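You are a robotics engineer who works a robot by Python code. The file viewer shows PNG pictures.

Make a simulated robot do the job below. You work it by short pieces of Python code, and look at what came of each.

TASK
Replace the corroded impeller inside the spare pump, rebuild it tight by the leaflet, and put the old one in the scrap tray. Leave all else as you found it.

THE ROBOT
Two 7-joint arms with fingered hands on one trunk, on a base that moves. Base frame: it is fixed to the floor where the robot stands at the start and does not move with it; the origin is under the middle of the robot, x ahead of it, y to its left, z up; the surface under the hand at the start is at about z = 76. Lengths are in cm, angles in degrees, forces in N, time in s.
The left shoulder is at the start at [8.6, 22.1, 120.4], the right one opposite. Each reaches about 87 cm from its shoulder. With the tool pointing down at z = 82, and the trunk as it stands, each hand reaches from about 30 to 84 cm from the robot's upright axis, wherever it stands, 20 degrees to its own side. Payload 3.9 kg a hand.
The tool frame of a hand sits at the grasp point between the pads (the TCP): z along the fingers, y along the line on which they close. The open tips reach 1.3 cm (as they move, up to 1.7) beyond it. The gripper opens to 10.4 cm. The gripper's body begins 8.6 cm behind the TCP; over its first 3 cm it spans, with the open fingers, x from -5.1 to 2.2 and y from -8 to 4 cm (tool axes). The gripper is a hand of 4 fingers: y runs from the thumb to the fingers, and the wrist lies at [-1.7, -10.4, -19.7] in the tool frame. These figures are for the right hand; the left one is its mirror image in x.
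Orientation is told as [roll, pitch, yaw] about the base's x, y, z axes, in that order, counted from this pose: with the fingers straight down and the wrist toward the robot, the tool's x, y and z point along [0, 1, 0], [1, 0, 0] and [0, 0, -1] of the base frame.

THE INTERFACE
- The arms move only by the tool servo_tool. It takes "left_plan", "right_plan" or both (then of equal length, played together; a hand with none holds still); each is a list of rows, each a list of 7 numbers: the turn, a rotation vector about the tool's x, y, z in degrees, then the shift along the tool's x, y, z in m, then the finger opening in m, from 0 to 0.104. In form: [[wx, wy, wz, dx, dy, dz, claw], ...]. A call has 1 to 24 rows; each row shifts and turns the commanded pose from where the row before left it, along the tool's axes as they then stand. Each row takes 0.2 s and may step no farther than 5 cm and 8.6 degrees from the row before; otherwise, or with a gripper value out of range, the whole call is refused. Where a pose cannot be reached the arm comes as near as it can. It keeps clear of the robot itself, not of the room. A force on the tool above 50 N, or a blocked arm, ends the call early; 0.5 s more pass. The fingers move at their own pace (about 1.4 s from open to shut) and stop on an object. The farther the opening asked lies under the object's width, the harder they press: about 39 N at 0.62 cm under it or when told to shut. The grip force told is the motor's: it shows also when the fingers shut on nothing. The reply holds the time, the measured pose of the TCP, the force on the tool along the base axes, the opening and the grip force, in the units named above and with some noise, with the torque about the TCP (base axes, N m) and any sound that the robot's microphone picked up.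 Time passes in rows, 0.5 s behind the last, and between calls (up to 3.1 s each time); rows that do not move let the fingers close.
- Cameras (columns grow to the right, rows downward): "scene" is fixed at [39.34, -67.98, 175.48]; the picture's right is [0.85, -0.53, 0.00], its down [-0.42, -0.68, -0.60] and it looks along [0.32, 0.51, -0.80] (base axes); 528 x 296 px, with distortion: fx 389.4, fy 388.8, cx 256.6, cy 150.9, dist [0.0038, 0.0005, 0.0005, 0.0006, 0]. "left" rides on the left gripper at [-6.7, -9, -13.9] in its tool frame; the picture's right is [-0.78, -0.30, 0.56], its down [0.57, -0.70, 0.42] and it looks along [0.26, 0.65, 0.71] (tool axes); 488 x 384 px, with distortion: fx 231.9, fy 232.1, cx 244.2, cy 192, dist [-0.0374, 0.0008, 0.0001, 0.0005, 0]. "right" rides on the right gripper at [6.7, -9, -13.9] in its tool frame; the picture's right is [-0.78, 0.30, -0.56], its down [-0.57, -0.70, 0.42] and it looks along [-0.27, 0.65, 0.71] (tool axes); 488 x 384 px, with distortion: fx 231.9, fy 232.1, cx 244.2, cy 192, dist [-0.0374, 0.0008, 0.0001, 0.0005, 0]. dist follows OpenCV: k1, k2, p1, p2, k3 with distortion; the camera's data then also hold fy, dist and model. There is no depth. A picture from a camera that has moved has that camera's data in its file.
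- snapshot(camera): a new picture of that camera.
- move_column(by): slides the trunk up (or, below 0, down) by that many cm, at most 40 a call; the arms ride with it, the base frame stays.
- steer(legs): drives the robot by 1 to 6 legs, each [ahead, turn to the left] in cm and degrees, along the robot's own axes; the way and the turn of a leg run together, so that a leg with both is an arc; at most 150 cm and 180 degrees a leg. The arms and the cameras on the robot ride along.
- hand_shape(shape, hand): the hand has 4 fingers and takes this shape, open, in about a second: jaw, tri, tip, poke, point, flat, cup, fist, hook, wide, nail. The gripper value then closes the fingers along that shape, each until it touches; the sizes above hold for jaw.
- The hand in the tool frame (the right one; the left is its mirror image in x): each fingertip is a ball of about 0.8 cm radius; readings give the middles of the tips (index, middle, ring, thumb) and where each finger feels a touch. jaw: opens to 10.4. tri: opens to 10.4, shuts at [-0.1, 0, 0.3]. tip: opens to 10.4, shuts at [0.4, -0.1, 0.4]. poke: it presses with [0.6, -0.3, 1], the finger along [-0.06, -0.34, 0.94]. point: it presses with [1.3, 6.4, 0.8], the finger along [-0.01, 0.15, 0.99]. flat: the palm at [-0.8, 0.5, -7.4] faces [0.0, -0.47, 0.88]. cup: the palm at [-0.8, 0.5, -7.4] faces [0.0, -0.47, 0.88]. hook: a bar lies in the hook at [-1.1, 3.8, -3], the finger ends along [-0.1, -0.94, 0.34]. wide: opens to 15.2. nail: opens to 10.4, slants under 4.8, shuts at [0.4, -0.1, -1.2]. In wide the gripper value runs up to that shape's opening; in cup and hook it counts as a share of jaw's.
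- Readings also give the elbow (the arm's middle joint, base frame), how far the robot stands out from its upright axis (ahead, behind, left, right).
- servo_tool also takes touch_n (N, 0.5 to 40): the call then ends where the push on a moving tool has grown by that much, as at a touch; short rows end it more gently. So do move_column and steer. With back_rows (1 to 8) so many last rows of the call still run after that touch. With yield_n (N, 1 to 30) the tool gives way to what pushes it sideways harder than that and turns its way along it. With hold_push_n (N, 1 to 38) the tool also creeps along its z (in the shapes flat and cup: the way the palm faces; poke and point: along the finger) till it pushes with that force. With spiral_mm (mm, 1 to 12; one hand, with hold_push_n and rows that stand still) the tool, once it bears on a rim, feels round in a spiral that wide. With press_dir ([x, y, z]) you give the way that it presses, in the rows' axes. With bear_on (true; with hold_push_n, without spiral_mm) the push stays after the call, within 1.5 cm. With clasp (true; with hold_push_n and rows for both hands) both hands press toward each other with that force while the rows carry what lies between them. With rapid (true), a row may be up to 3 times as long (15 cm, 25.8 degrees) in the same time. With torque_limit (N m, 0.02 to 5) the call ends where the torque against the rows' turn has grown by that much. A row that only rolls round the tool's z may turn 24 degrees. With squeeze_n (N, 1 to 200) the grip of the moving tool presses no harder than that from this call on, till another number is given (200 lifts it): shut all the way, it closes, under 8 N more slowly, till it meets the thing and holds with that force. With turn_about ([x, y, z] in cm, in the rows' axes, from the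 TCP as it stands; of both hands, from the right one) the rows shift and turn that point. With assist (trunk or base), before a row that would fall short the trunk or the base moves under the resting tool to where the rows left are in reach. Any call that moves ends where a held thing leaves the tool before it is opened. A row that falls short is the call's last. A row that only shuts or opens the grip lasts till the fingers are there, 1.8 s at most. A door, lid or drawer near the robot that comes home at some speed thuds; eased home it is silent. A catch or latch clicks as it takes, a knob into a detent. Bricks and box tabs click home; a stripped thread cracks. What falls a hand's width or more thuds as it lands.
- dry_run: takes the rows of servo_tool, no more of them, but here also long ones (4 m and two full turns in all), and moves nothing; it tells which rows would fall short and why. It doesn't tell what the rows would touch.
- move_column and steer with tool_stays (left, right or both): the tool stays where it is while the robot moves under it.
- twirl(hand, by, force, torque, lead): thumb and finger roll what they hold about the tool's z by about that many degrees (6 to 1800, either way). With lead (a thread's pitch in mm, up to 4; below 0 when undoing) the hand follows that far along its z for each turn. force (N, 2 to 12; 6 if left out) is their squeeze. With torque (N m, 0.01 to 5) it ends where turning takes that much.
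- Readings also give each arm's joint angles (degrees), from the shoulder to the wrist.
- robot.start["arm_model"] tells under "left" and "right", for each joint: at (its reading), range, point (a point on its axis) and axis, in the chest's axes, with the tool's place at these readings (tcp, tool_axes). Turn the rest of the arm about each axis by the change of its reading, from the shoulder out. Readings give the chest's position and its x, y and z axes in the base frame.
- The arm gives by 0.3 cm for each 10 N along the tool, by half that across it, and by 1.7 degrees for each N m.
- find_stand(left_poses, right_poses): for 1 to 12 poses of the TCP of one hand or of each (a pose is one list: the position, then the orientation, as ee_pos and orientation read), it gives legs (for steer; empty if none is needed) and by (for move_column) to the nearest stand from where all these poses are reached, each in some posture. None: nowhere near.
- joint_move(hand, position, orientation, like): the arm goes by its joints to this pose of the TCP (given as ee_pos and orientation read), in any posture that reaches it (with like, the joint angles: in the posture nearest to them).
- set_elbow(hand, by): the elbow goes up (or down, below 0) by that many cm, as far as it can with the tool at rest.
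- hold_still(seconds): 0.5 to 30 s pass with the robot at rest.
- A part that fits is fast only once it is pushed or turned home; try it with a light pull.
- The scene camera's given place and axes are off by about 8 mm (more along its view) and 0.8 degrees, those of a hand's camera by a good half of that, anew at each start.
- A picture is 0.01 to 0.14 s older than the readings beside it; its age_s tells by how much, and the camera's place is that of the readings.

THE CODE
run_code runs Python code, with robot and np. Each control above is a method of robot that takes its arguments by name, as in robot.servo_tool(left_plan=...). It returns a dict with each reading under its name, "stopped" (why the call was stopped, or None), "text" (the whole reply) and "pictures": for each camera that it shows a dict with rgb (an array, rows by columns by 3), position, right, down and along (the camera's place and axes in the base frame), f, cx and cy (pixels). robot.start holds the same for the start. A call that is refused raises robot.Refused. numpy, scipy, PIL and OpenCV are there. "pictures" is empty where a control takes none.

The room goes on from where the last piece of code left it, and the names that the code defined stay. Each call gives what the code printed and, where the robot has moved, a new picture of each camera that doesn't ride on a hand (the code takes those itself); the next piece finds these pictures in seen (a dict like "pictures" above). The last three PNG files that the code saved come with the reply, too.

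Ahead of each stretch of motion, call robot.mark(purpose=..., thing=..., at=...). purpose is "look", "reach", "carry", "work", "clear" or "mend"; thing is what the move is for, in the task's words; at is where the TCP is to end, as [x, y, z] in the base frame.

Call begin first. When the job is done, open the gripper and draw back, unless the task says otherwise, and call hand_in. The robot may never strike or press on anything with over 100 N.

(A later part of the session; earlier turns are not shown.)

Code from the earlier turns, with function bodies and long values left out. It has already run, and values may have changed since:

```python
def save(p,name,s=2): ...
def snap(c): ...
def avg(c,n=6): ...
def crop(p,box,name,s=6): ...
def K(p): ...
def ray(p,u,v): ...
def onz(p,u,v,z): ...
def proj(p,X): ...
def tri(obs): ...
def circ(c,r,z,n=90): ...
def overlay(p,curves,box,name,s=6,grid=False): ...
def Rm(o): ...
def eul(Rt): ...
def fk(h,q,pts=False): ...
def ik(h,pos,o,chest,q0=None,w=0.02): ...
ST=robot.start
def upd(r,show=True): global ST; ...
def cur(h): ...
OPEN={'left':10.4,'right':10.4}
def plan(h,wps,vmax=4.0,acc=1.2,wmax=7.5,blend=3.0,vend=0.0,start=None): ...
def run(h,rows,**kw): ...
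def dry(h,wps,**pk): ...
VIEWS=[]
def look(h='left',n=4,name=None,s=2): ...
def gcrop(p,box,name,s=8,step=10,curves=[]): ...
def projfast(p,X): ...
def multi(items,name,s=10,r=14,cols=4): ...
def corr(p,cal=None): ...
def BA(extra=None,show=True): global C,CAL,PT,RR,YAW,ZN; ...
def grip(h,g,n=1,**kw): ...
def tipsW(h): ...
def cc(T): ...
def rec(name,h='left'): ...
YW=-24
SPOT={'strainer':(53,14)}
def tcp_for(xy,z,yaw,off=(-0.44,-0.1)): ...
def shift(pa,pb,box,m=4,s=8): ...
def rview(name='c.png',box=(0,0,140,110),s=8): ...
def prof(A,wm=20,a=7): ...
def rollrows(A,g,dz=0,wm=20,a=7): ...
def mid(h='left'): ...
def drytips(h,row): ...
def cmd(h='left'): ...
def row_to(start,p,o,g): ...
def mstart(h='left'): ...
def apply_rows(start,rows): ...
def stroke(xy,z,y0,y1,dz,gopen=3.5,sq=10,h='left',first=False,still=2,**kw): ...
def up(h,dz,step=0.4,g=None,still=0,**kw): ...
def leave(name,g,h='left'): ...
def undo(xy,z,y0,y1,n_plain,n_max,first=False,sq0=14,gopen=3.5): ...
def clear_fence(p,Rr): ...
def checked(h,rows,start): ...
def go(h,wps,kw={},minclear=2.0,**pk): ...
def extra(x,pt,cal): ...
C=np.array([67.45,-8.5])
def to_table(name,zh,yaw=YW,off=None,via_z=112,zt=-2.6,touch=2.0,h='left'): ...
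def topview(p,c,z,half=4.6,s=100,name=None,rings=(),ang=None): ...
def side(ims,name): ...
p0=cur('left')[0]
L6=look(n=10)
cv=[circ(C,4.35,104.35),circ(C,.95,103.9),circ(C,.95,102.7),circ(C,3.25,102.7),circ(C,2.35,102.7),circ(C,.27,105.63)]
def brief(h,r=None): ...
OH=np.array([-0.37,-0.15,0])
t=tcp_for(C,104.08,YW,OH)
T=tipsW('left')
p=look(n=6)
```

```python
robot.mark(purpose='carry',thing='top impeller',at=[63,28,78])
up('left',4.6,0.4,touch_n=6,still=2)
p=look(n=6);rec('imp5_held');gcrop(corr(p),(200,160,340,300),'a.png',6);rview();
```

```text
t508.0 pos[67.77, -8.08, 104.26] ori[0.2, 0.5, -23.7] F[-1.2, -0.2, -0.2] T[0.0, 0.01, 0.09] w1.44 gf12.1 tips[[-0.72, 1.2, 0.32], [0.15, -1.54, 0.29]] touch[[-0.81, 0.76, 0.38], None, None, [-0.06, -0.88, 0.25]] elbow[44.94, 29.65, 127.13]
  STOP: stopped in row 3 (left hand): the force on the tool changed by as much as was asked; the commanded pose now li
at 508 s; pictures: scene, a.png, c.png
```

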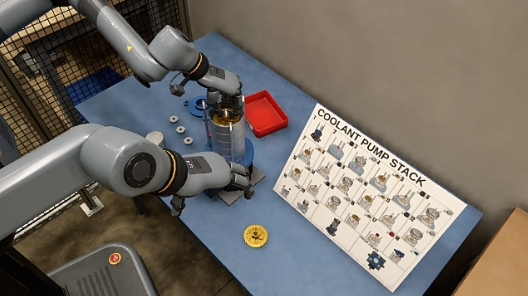

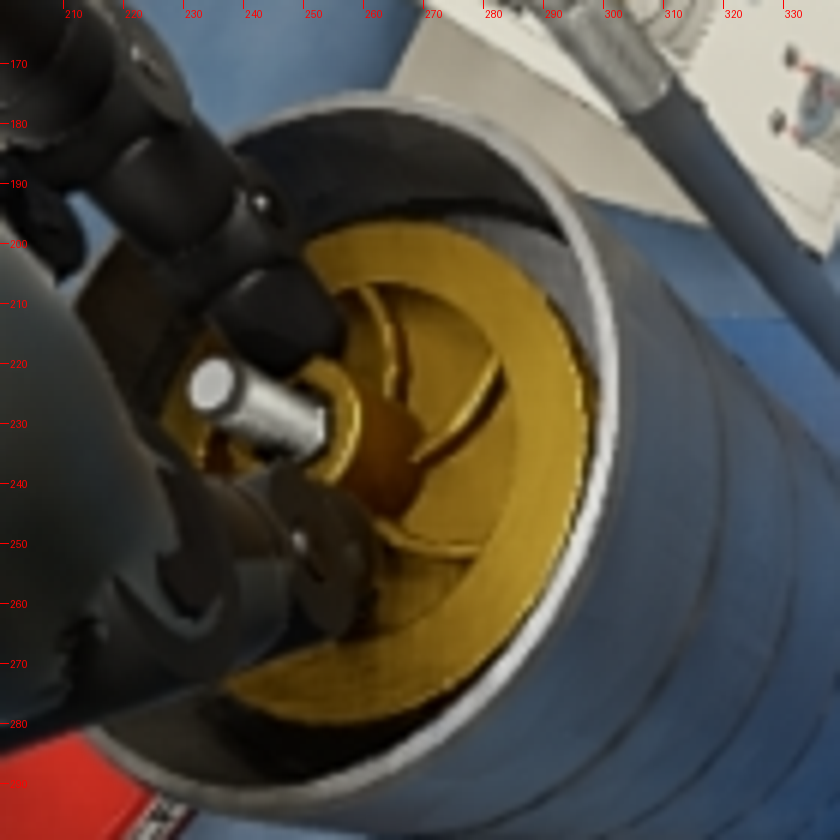

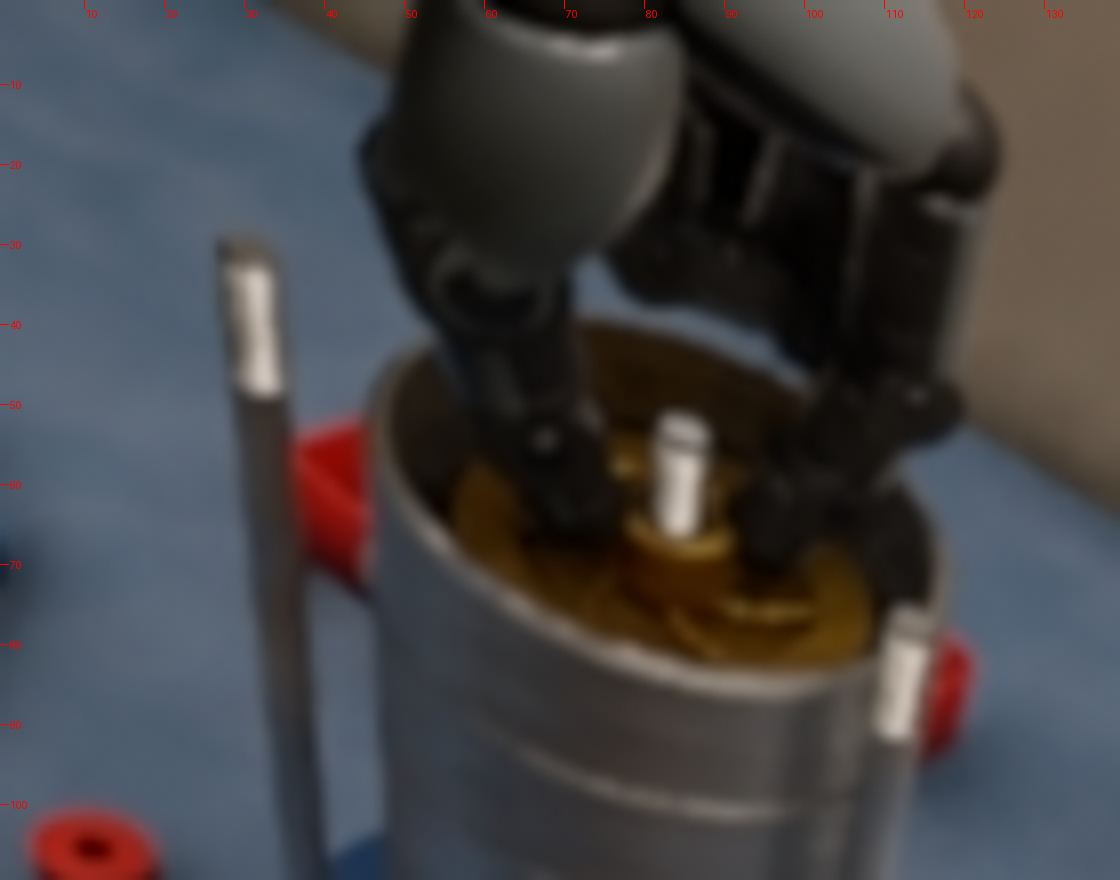

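```python
def yawby(a,g=None,off=None,dz=0,still=2,h='left',**kw):
    g=(OPEN[h] if g is None else g)/100;n=int(np.ceil(abs(a)/4)) or 1
    return run(h,[[0,0,-a/n,0,0,-dz/n/100,g]]*n+[[0,0,0,0,0,0,g]]*still,turn_about=list(OH if off is None else off),**kw)
yawby(6)
if abs(ST['left_wrist_torque'][2])<0.045:
    up('left',4.4,0.4,touch_n=6,still=2)
p=look(n=6);rec('imp5_held');gcrop(corr(p),(200,160,340,300),'a.png',6);rview();
```

```text
t508.8 pos[67.75, -8.12, 104.24] ori[0.1, -0.1, -18.0] F[-3.14, 1.3, -0.35] T[0.03, -0.01, 0.07] w1.43 gf12.0 tips[[-0.78, 1.18, 0.32], [0.27, -1.48, 0.28]] touch[[-0.72, 0.75, 0.34], None, None, [0.14, -0.87, 0.31]] elbow[45.36, 29.06, 126.51]
at 509 s; pictures: scene, a.png, c.png
```

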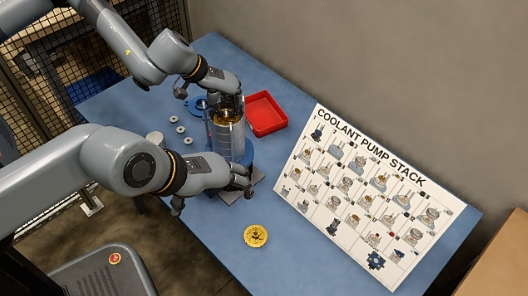

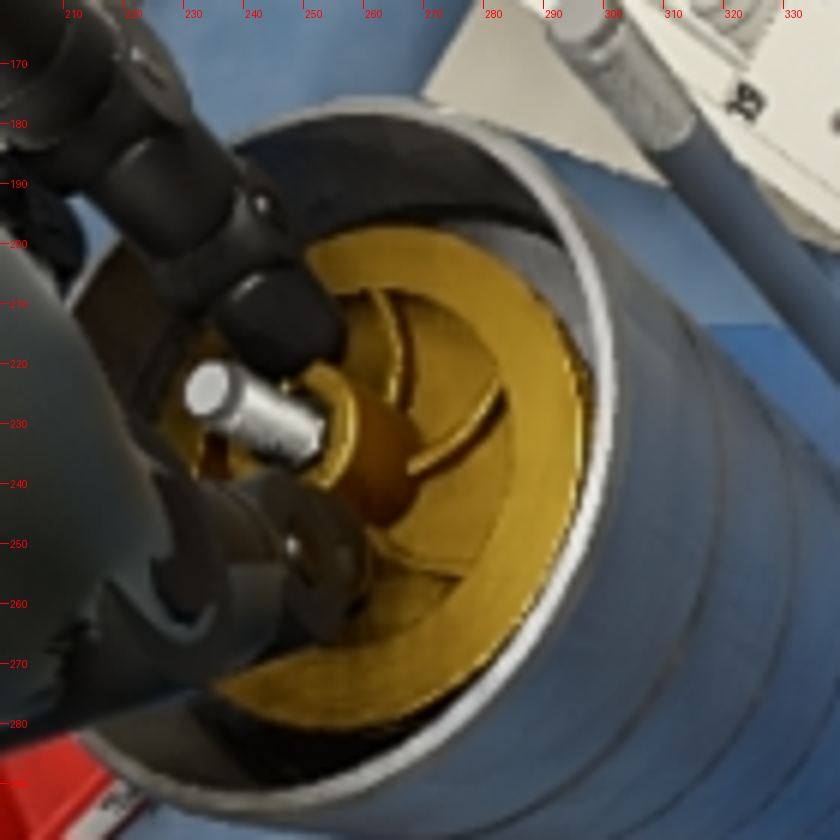

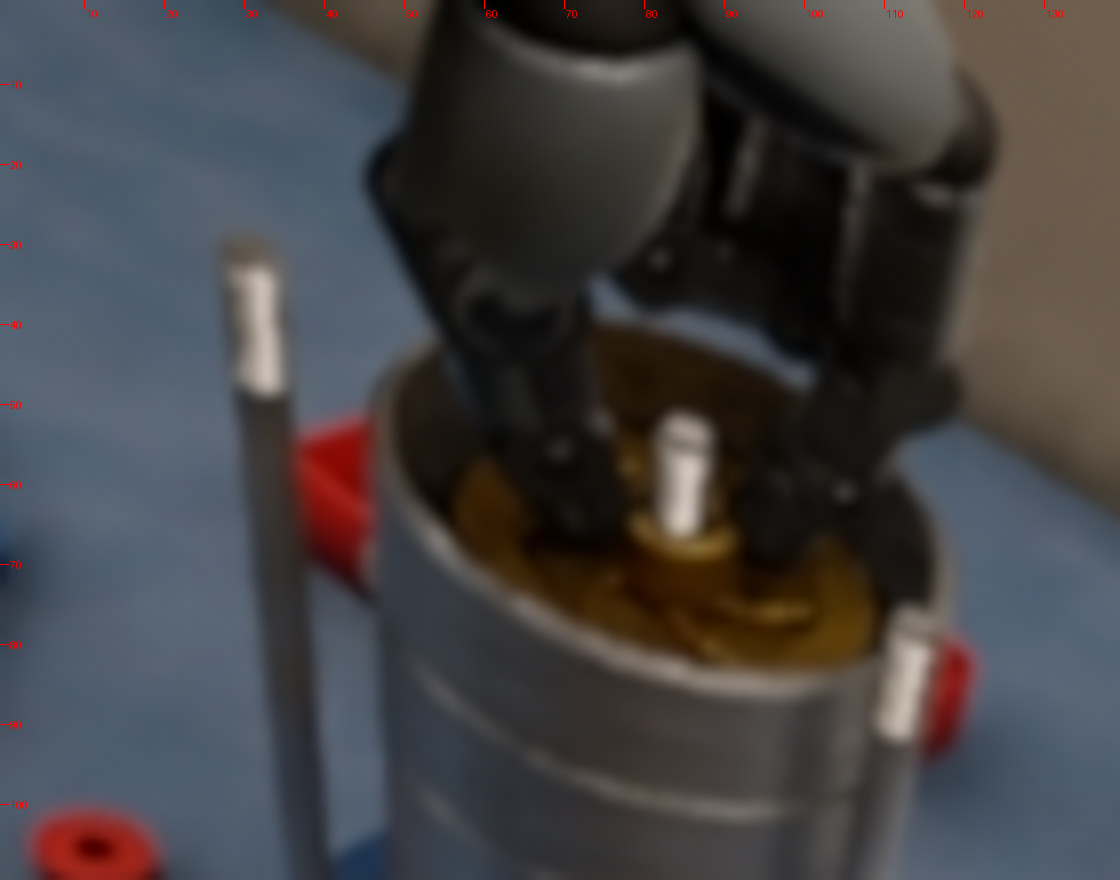

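```python
OH=np.array([0.1,-0.15,0])
t=tcp_for(C,104.6,YW,OH)
robot.mark(purpose='mend',thing='top impeller',at=list(t-[0,0,0.5]))
grip('left',3.0)
go('left',[(t+[0,0,3.5],(0,0,YW),3.2),(t+[0,0,5],None,5)],vmax=2,acc=1,blend=0.5)
upd(robot.hand_shape(shape='tri',hand='left')); OPEN['left']=10.4
grip('left',3.0)
go('left',[(t,(0,0,YW),3.0)],vmax=1.5,acc=0.6)
up('left',-0.9,0.15,touch_n=2.0)
p=look(n=4);gcrop(corr(p),(200,160,340,300),'a.png',6);rview();
```

```text
t510.2 pos[67.7, -8.07, 104.05] ori[0.0, -0.1, -18.2] F[-0.86, 0.46, 0.0] T[0.03, -0.02, 0.0] w3.0 gf0.0 tips[[-0.96, 2.18, 0.43], [0.01, -2.43, 0.23]] touchNone elbow[45.09, 29.2, 126.89]
 t511.7 pos[67.55, -8.59, 109.48] ori[0.0, -0.2, -23.9] F[0.8, 0.7, 0.2] T[0.01, -0.01, -0.02] w4.65 gf0.1 tips[[-0.94, 3.1, 0.5], [-0.11, -3.41, 0.3]] touchNone elbow[44.58, 29.43, 129.3]
 t514.8 pos[67.55, -8.61, 109.46] ori[0.0, -0.2, -23.9] F[0.08, 0.03, -0.01] T[-0.01, -0.03, 0.02] w3.1 gf0.0 tips[[-0.82, 2.27, 0.44], [1.13, 2.34, 0.38], [-0.01, -2.42, 0.37]] touchNone elbow[44.58, 29.43, 129.3]
 t516.2 pos[67.51, -8.62, 104.67] ori[0.1, -0.2, -23.9] F[-0.7, 0.3, 0.1] T[0.0, -0.02, 0.0] w3.08 gf0.0 tips[[-0.82, 2.27, 0.44], [1.13, 2.34, 0.38], [-0.01, -2.42, 0.37]] touch[None, [1.31, 3.86, 0.29], None, None] elbow[45.1, 29.55, 126.96]
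 t517.3 pos[67.47, -8.67, 104.62] ori[0.1, -0.3, -23.9] F[0.2, -1.2, 0.7] T[-0.04, -0.09, -0.03] w3.11 gf0.1 tips[[-0.82, 2.27, 0.44], [1.06, 2.22, 0.45], [-0.01, -2.42, 0.37]] touch[None, [1.29, 3.98, 0.21], None, None] elbow[45.22, 29.33, 126.77]
  STOP: stopped in row 3 (left hand): the force on the tool changed by as much as was asked; the commanded pose now li
at 517 s; pictures: scene, a.png, c.png
```

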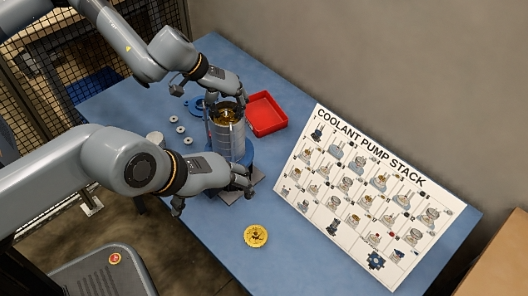

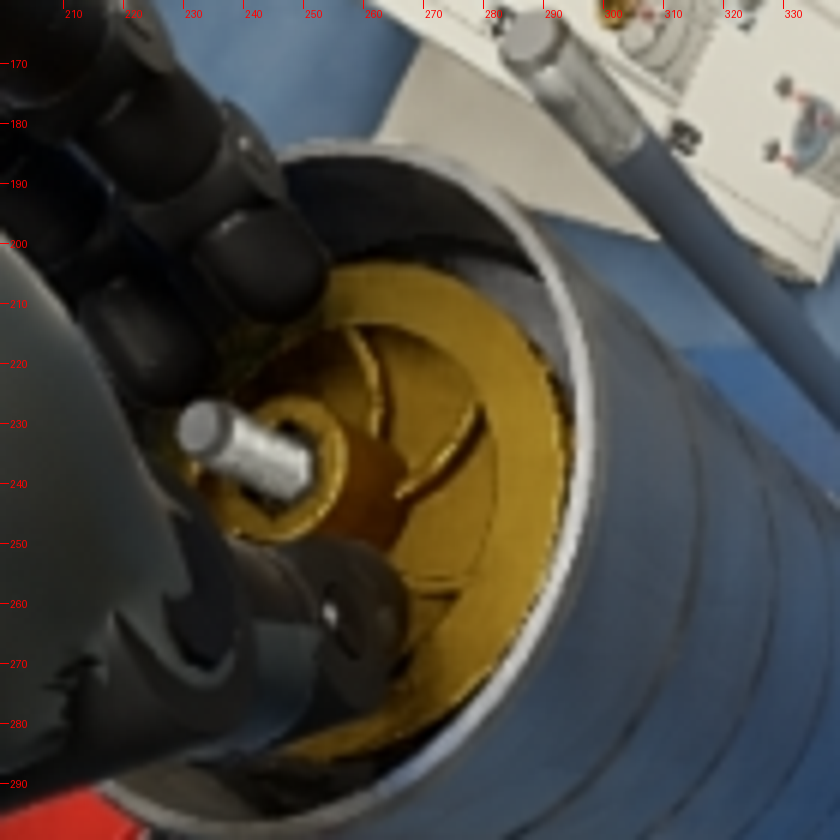

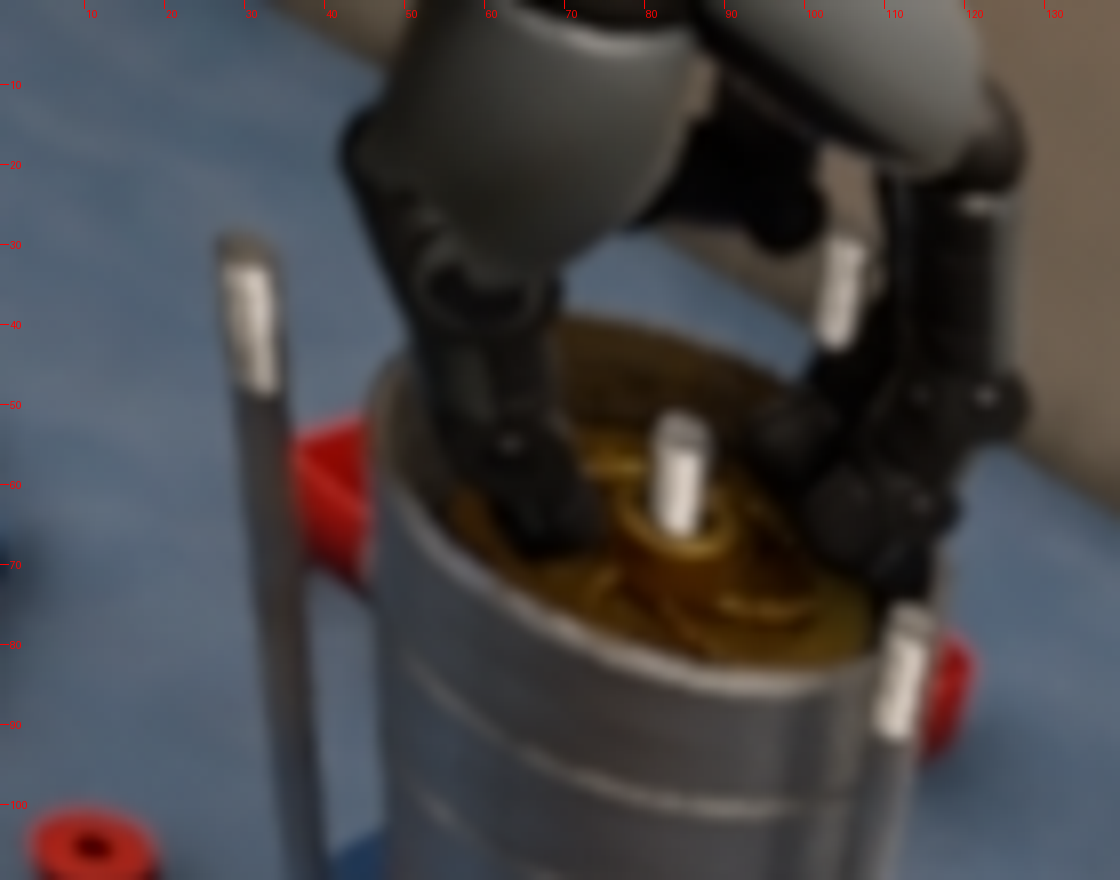

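```python
OH=np.array([0.1,0.05,0])
t=tcp_for(C,104.65,YW,OH)
run('left',[row_to(cmd(),t,(0,0,YW),1.9),[0,0,0,0,0,0,0.019],[0,0,0,0,0,0,0.019]])
up('left',-0.9,0.15,touch_n=2.0)
p=look(n=4);gcrop(corr(p),(200,160,340,300),'b.png',6)
if ST['left_ee_pos'][2]<104.2:
    grip('left',0,3,squeeze_n=14)
    print(cc(tipsW('left')[[0,1,3]]))
p=look(n=6);rec('imp5_pump');gcrop(corr(p),(200,160,340,300),'a.png',6);rview();
```

```text
t518.4 pos[67.29, -8.61, 104.67] ori[0.0, -0.2, -23.9] F[-0.33, 0.17, -0.11] T[-0.04, -0.02, 0.0] w1.93 gf0.1 tips[[-0.82, 1.78, 0.41], [1.08, 1.72, 0.42], [-0.01, -1.79, 0.31]] touchNone elbow[44.97, 29.79, 126.84]
 t520.1 pos[67.34, -8.4, 104.02] ori[0.0, -0.1, -23.9] F[0.0, -1.4, 0.7] T[0.03, 0.04, -0.02] w1.85 gf0.0 tips[[-0.83, 1.68, 0.34], [1.08, 1.72, 0.42], [-0.01, -1.79, 0.31]] touch[None, None, None, [-0.4, -2.18, 1.27]] elbow[45.38, 30.08, 126.28]
  STOP: stopped in row 6 (left hand): the force on the tool changed by as much as was asked; the commanded pose now li
 t521.4 pos[67.27, -8.46, 104.1] ori[0.0, -0.1, -23.9] F[-0.94, 0.23, 0.68] T[0.01, 0.01, 0.01] w1.14 gf13.4 tips[[-0.82, 1.33, 0.26], [1.1, 1.08, 0.25], [0.02, -1.27, 0.27]] touch[[-0.32, 0.94, 0.34], [0.6, 0.93, 0.39], None, [-0.05, -0.88, 0.39]] elbow[45.38, 30.08, 126.28]
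(array([67.41879865, -8.52157046]), np.float64(1.4306008889204795))
at 521 s; pictures: scene, b.png, a.png, c.png
```

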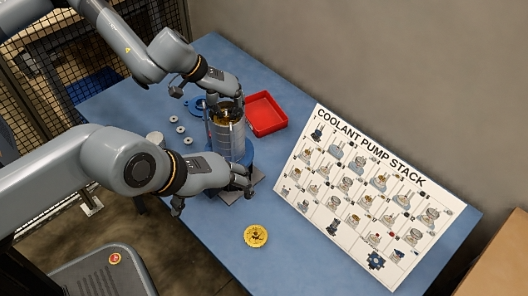

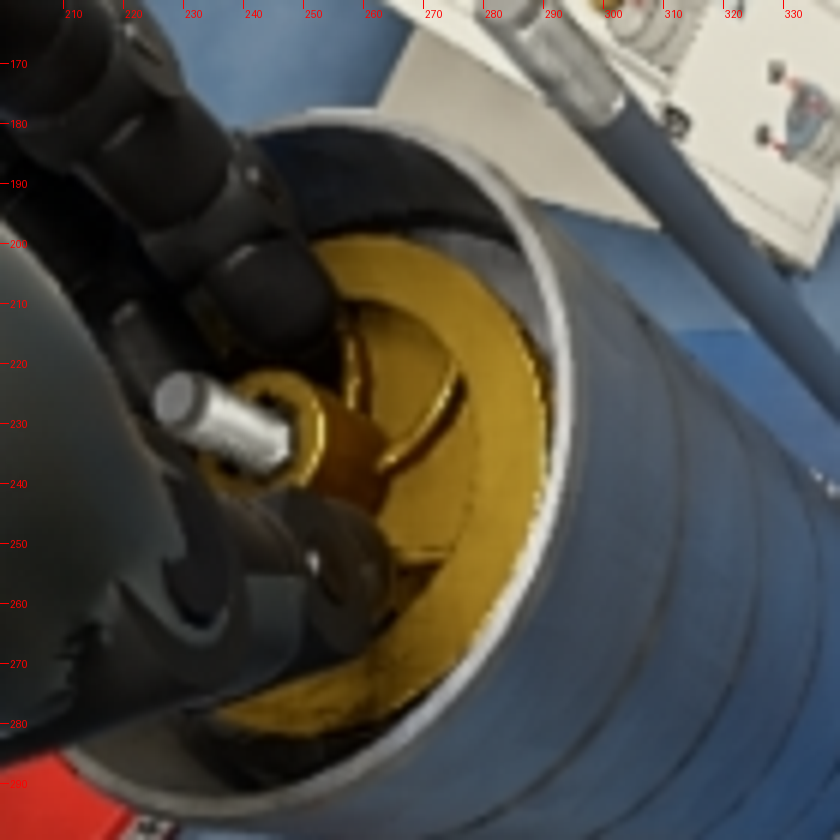

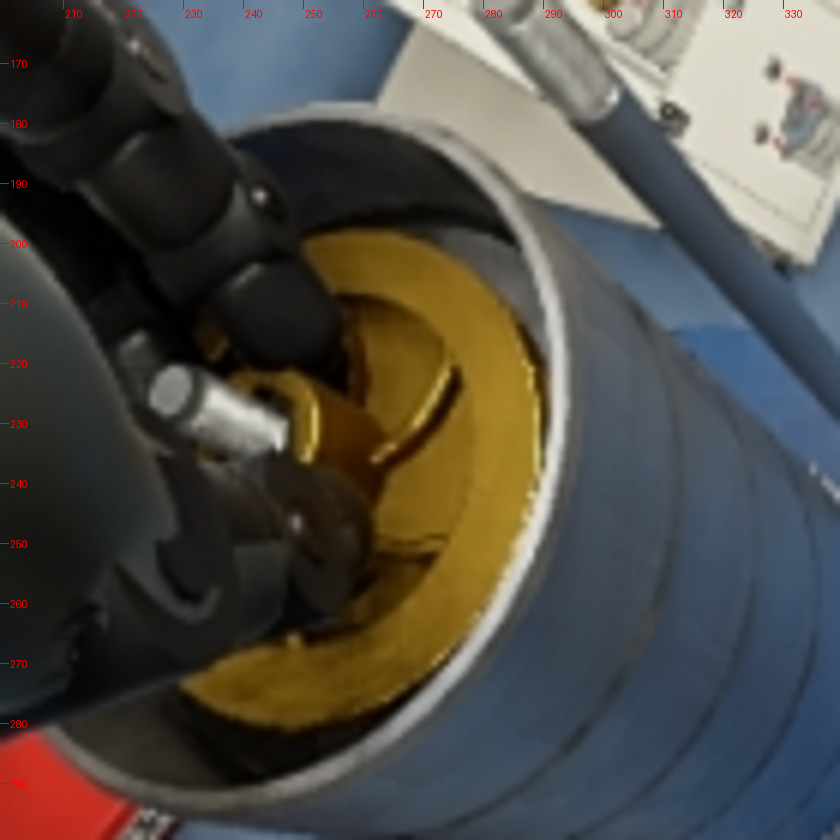

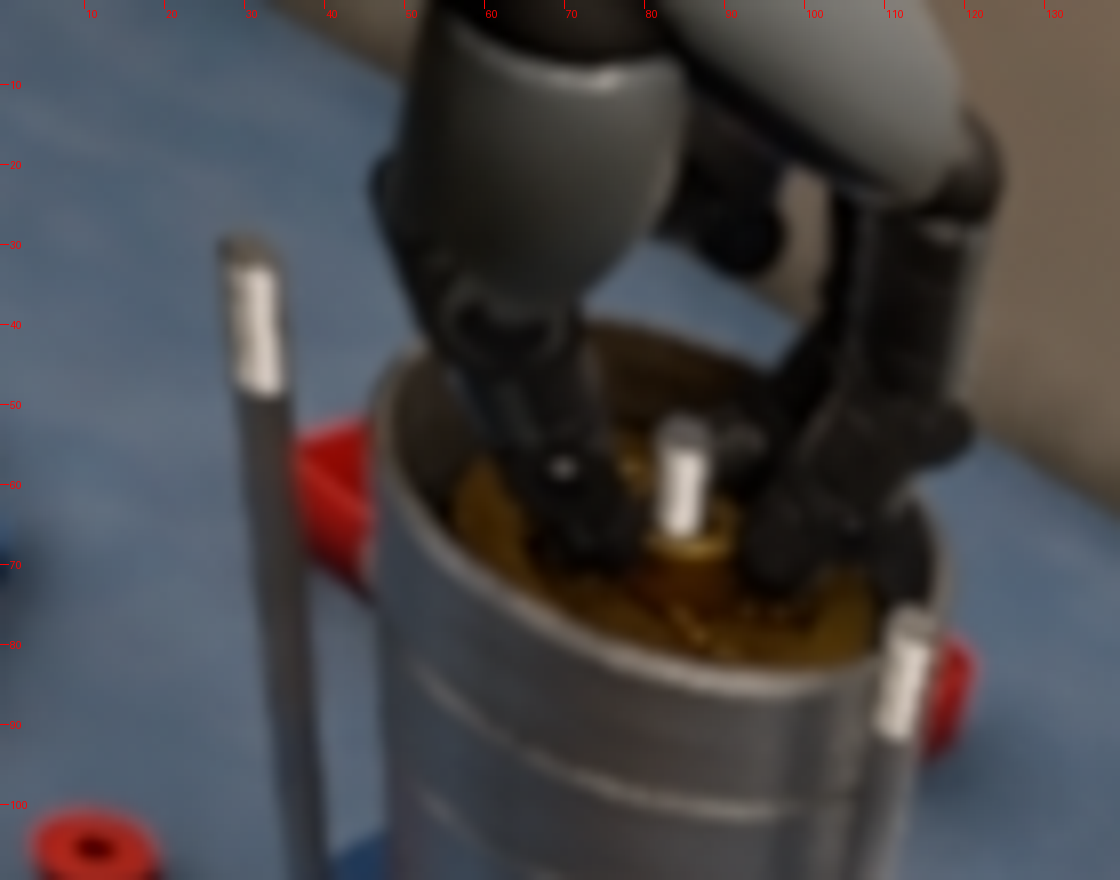

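```python
robot.mark(purpose='carry',thing='top impeller',at=[63,28,78])
up('left',4.6,0.4,touch_n=8,still=2)
p=look(n=6);rec('imp5_held');gcrop(corr(p),(200,160,340,300),'a.png',6);rview();
```

```text
t524.4 pos[67.31, -8.37, 108.57] ori[0.0, -0.1, -23.9] F[-0.01, 0.2, -0.65] T[0.0, 0.01, -0.01] w1.08 gf14.0 tips[[-0.82, 1.33, 0.26], [1.1, 1.08, 0.25], [0.02, -1.27, 0.27]] touch[[-0.39, 0.95, 0.33], [0.62, 0.94, 0.37], None, [0.04, -0.8, 0.32]] elbow[44.68, 30.03, 128.25]
at 524 s; pictures: scene, a.png, c.png
```

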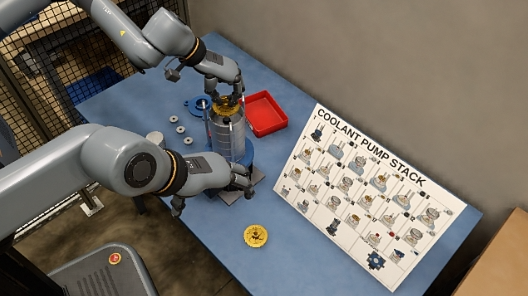

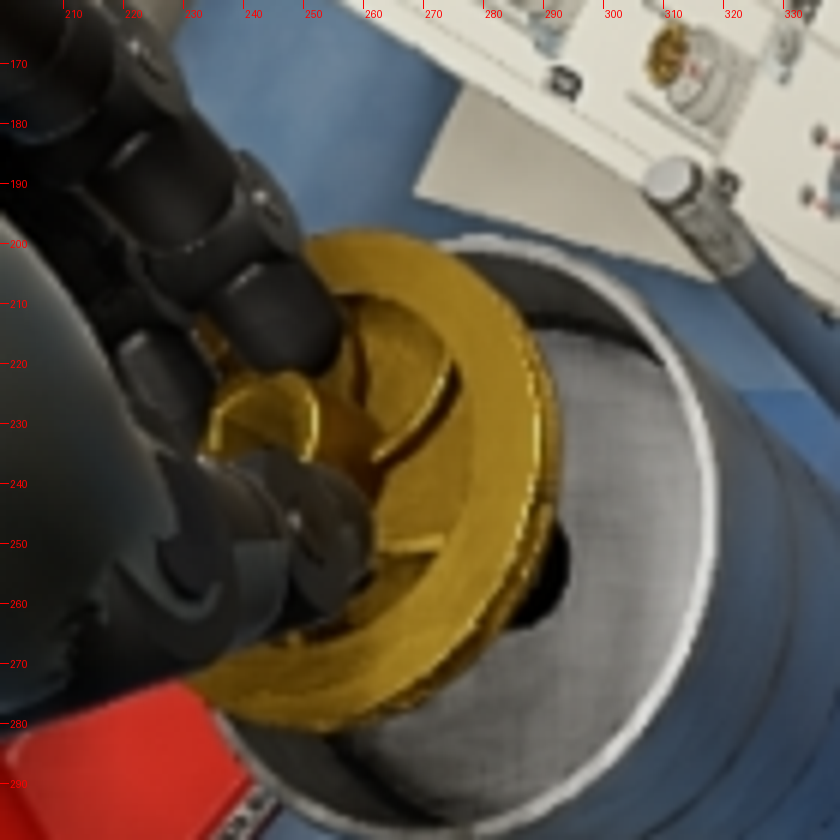

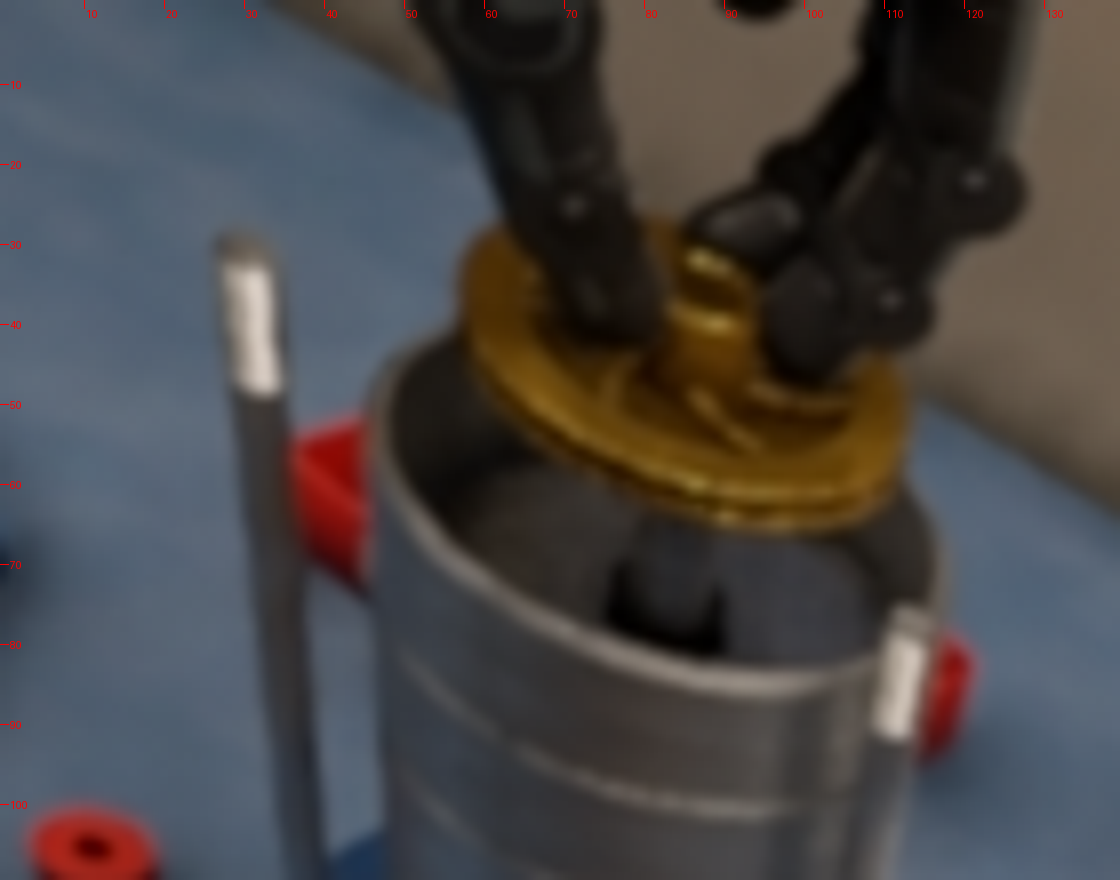

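```python
SPOT['imp5']=(76.5,8.5)
robot.mark(purpose='carry',thing='top impeller',at=[76.5,8.5,78])
to_table('imp5',79.1,off=OH,via_z=112.5,zt=-2.0,touch=2.5)
gcrop(corr(VIEWS[-1]),(200,160,340,300),'a.png',6); rview();
```

```text
t527.8 pos[76.54, 8.36, 78.98] ori[-0.1, 0.0, -24.0] F[-1.0, 0.4, -0.5] T[-0.02, 0.04, 0.02] w1.07 gf13.8 tips[[-0.82, 1.33, 0.26], [1.06, 1.22, 0.27], [0.02, -1.27, 0.27]] touch[[-0.38, 0.91, 0.34], [0.65, 0.88, 0.51], None, [-0.02, -0.7, 0.23]] elbow[42.58, 34.33, 112.77]
 t530.0 pos[76.43, 8.39, 77.97] ori[-0.1, 0.0, -24.0] F[-0.5, -0.1, 0.5] T[0.02, -0.01, -0.02] w1.08 gf14.1 tips[[-0.82, 1.33, 0.26], [1.06, 1.22, 0.27], [0.02, -1.27, 0.27]] touch[[-0.45, 1.17, 0.37], [0.67, 0.94, 0.62], None, [-0.04, -0.72, 0.31]] elbow[42.46, 34.18, 111.86]
  STOP: stopped in row 8 (left hand): the force on the tool changed by as much as was asked; the commanded pose now li
at 530 s; pictures: scene, a.png, c.png
```

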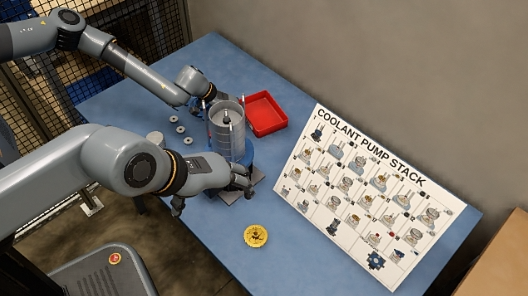

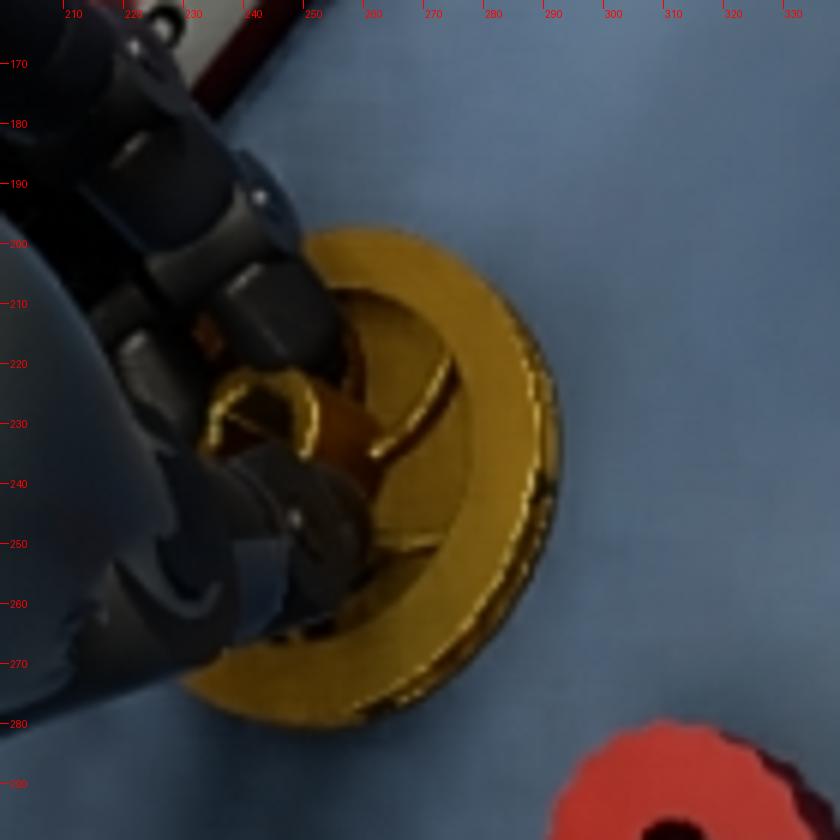

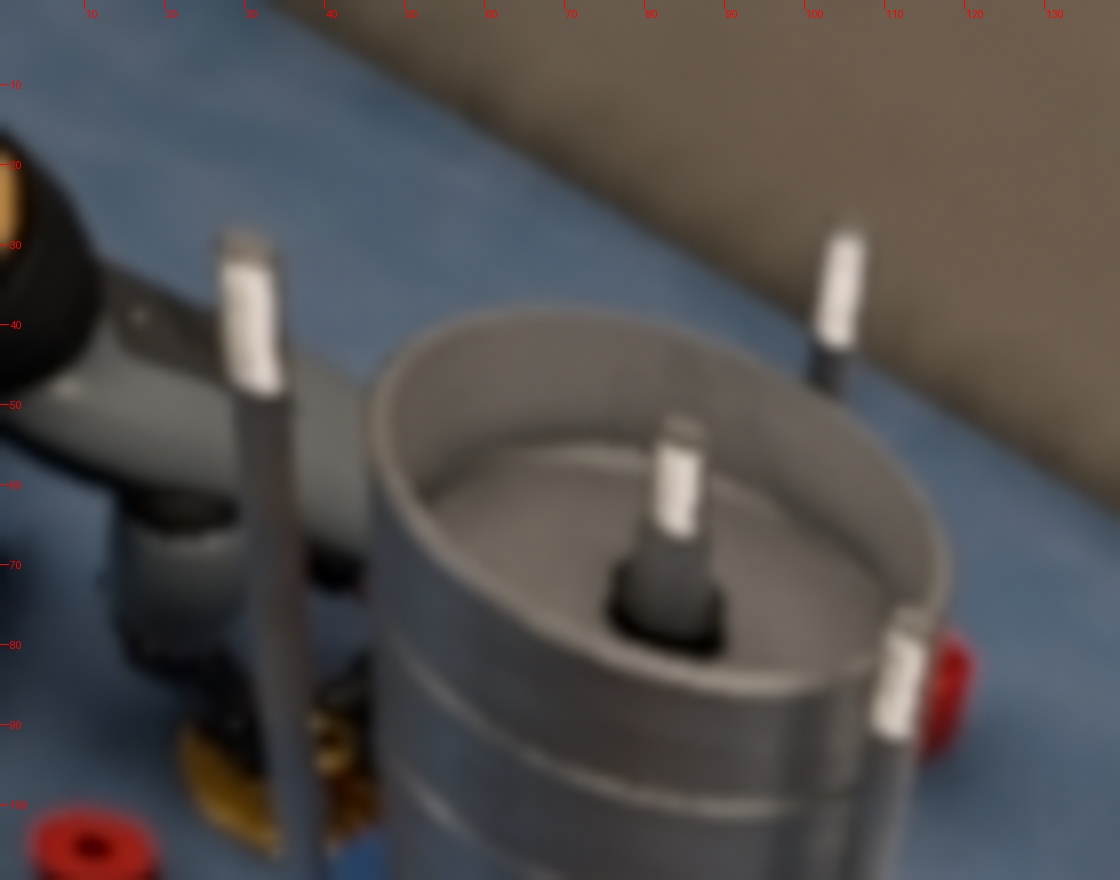

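```python
leave('top impeller',2.4); look(); rec('imp5_left')
OC=np.array([0,-0.1,0])
t=tcp_for(C,103.45,YW,OC)
robot.mark(purpose='reach',thing='top chamber',at=list(t))
p0=cur('left')[0]
go('left',[(p0+[0,0,10],None,None),((72,7,112),None,8),(t+[0,0,8.5],(0,0,YW),10.2),(t+[0,0,5],None,10.2)],blend=5,vmax=4.6)
L7=look(n=8)
cv=[circ(C,4.35,104.35),circ(C,4.35,101.5),circ(C,4.35,98.65),circ(C,4.35,95.8),circ(C,4.35,92.95),circ(C,.9,102.0),circ(C,.27,105.63)]
gcrop(corr(L7),(215,180,385,335),'a.png',8,curves=cv)
gcrop(corr(avg('right',6)|{'hand':'right'}),(0,0,140,160),'c.png',7,curves=cv);
```

```text
t531.5 pos[76.56, 8.41, 78.07] ori[-0.1, 0.0, -24.0] F[0.17, 0.17, 0.89] T[0.07, 0.03, 0.03] w2.47 gf0.1 tips[[-0.93, 2.0, 0.44], [1.09, 1.92, 0.27], [0.04, -2.24, 0.24]] touch[None, None, None, [-0.38, -2.75, 1.32]] elbow[42.36, 34.1, 112.13]
 t535.0 pos[67.5, -8.41, 108.43] ori[-0.1, 0.0, -24.0] F[-0.1, -0.9, 0.1] T[0.03, 0.04, 0.01] w9.31 gf0.1 tips[[-1.28, 5.82, 0.27], [1.06, 5.86, 0.37], [-0.02, -5.96, 0.09]] touchNone elbow[44.81, 29.57, 127.99]
at 538 s; pictures: scene, a.png, c.png
```

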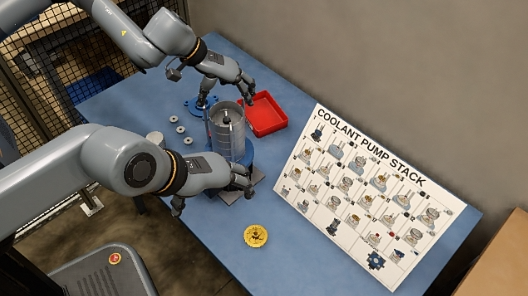

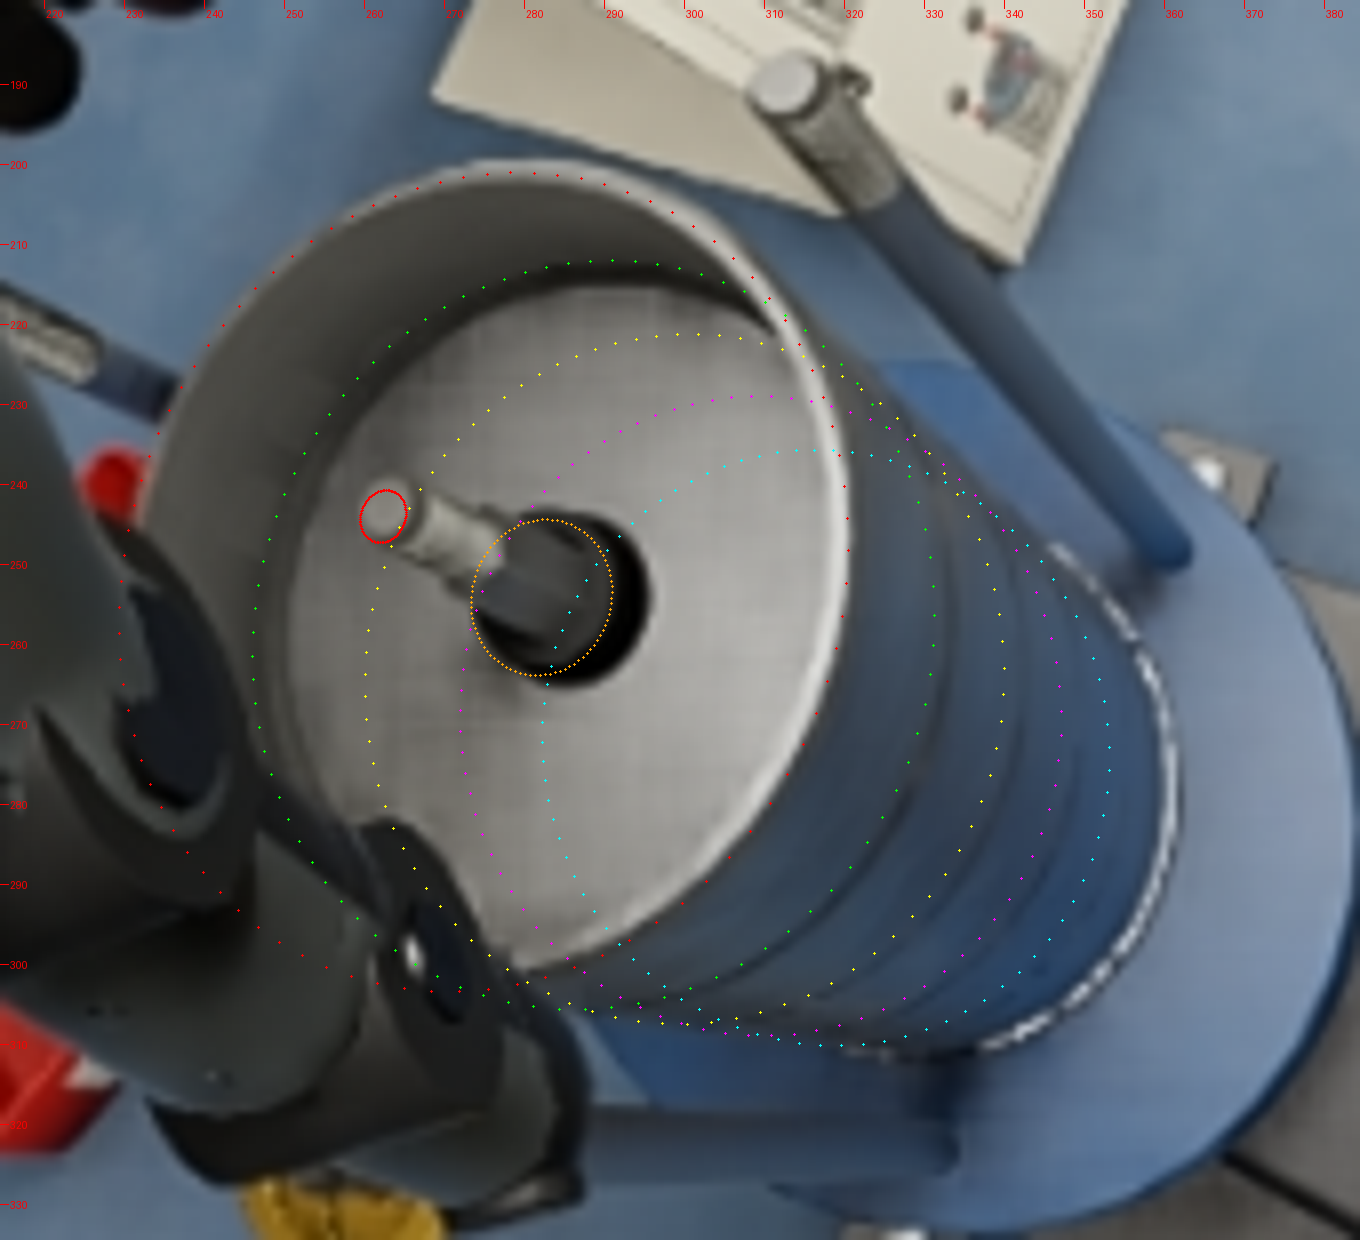

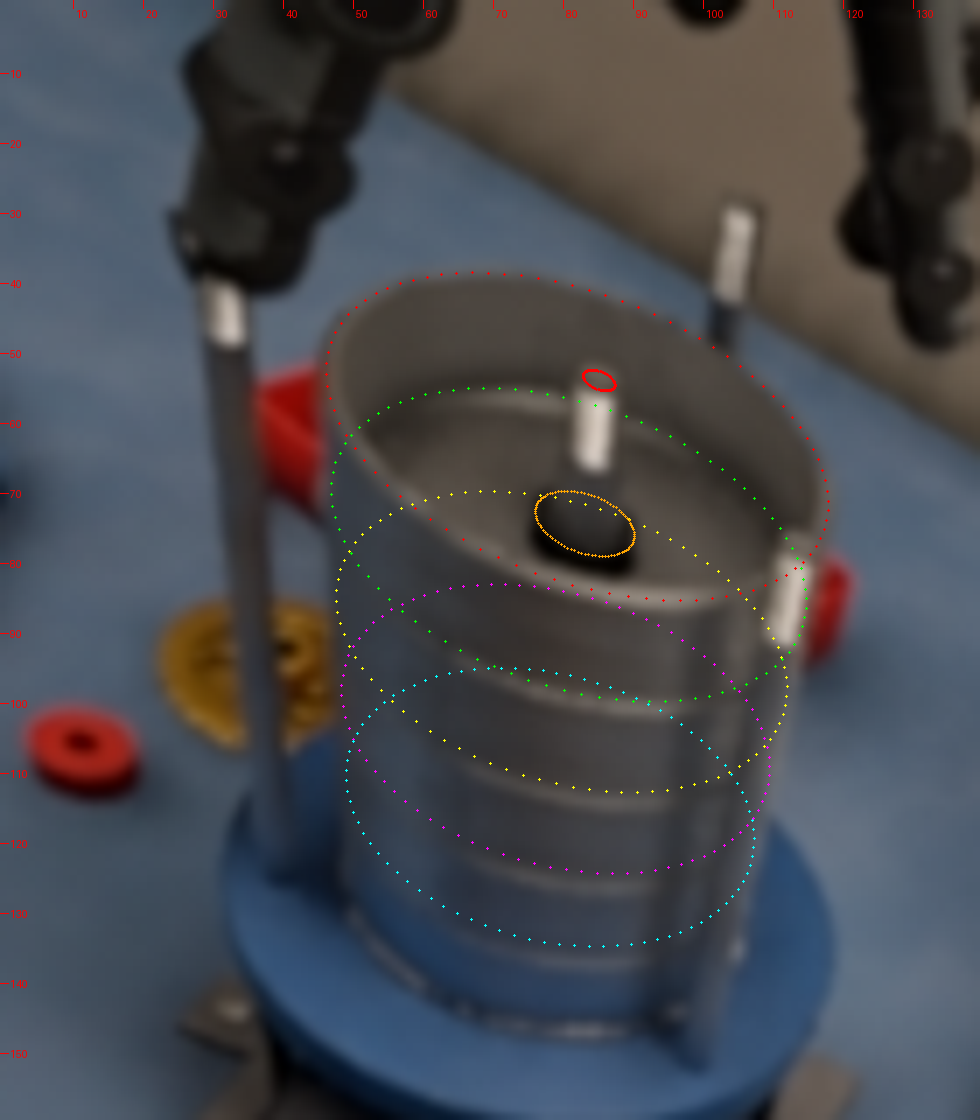

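```python
def hold_info(h='left'):
    c,r=cc(tipsW(h)[[0,1,3]]); print('   centre',c.round(2),round(r,2))
r=go('left',[(t,(0,0,YW),10.2)],vmax=1.2,acc=0.5,kw=dict(touch_n=4))
if not r['stopped']:
    grip('left',0,3,squeeze_n=14); hold_info(); look(n=6); rec('ch5_pump')
    robot.mark(purpose='carry',thing='top chamber',at=[75,35,78.3])
    up('left',5.6,0.4,touch_n=12,still=2); hold_info()
look(n=6,name='left.png');rec('ch5_held');rview();
```

```text
t542.6 pos[67.48, -8.64, 103.48] ori[-0.1, 0.0, -24.0] F[0.3, 0.6, -0.2] T[0.0, -0.04, 0.02] w9.31 gf0.1 tips[[-1.28, 5.82, 0.27], [1.06, 5.86, 0.37], [-0.02, -5.96, 0.09]] touchNone elbow[45.35, 29.56, 125.57]
 t544.1 pos[67.5, -8.59, 103.6] ori[0.0, -0.2, -24.0] F[-0.22, -0.05, 0.77] T[-0.06, -0.08, -0.01] w8.77 gf13.9 tips[[-1.08, 4.78, 0.55], [1.16, 4.77, 0.38], [-0.09, -4.79, 0.43]] touch[[-1.04, 4.33, -0.83], [1.13, 4.53, 0.39], None, [0.08, -4.55, -0.68]] elbow[45.32, 29.74, 125.53]
   centre [67.56 -8.6 ] 4.85
 t547.5 pos[67.67, -8.47, 109.05] ori[0.0, 0.0, -24.0] F[-0.2, -0.23, -1.7] T[0.0, 0.0, 0.0] w8.73 gf13.8 tips[[-1.08, 4.78, 0.55], [1.13, 4.93, 0.37], [-0.08, -4.69, 0.41]] touch[[-1.13, 4.36, -0.66], [1.07, 4.47, 0.43], None, [0.08, -4.43, -0.24]] elbow[44.91, 29.65, 128.31]
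   centre [67.94 -8.21] 4.85
at 548 s; pictures: scene, left.png, c.png
```

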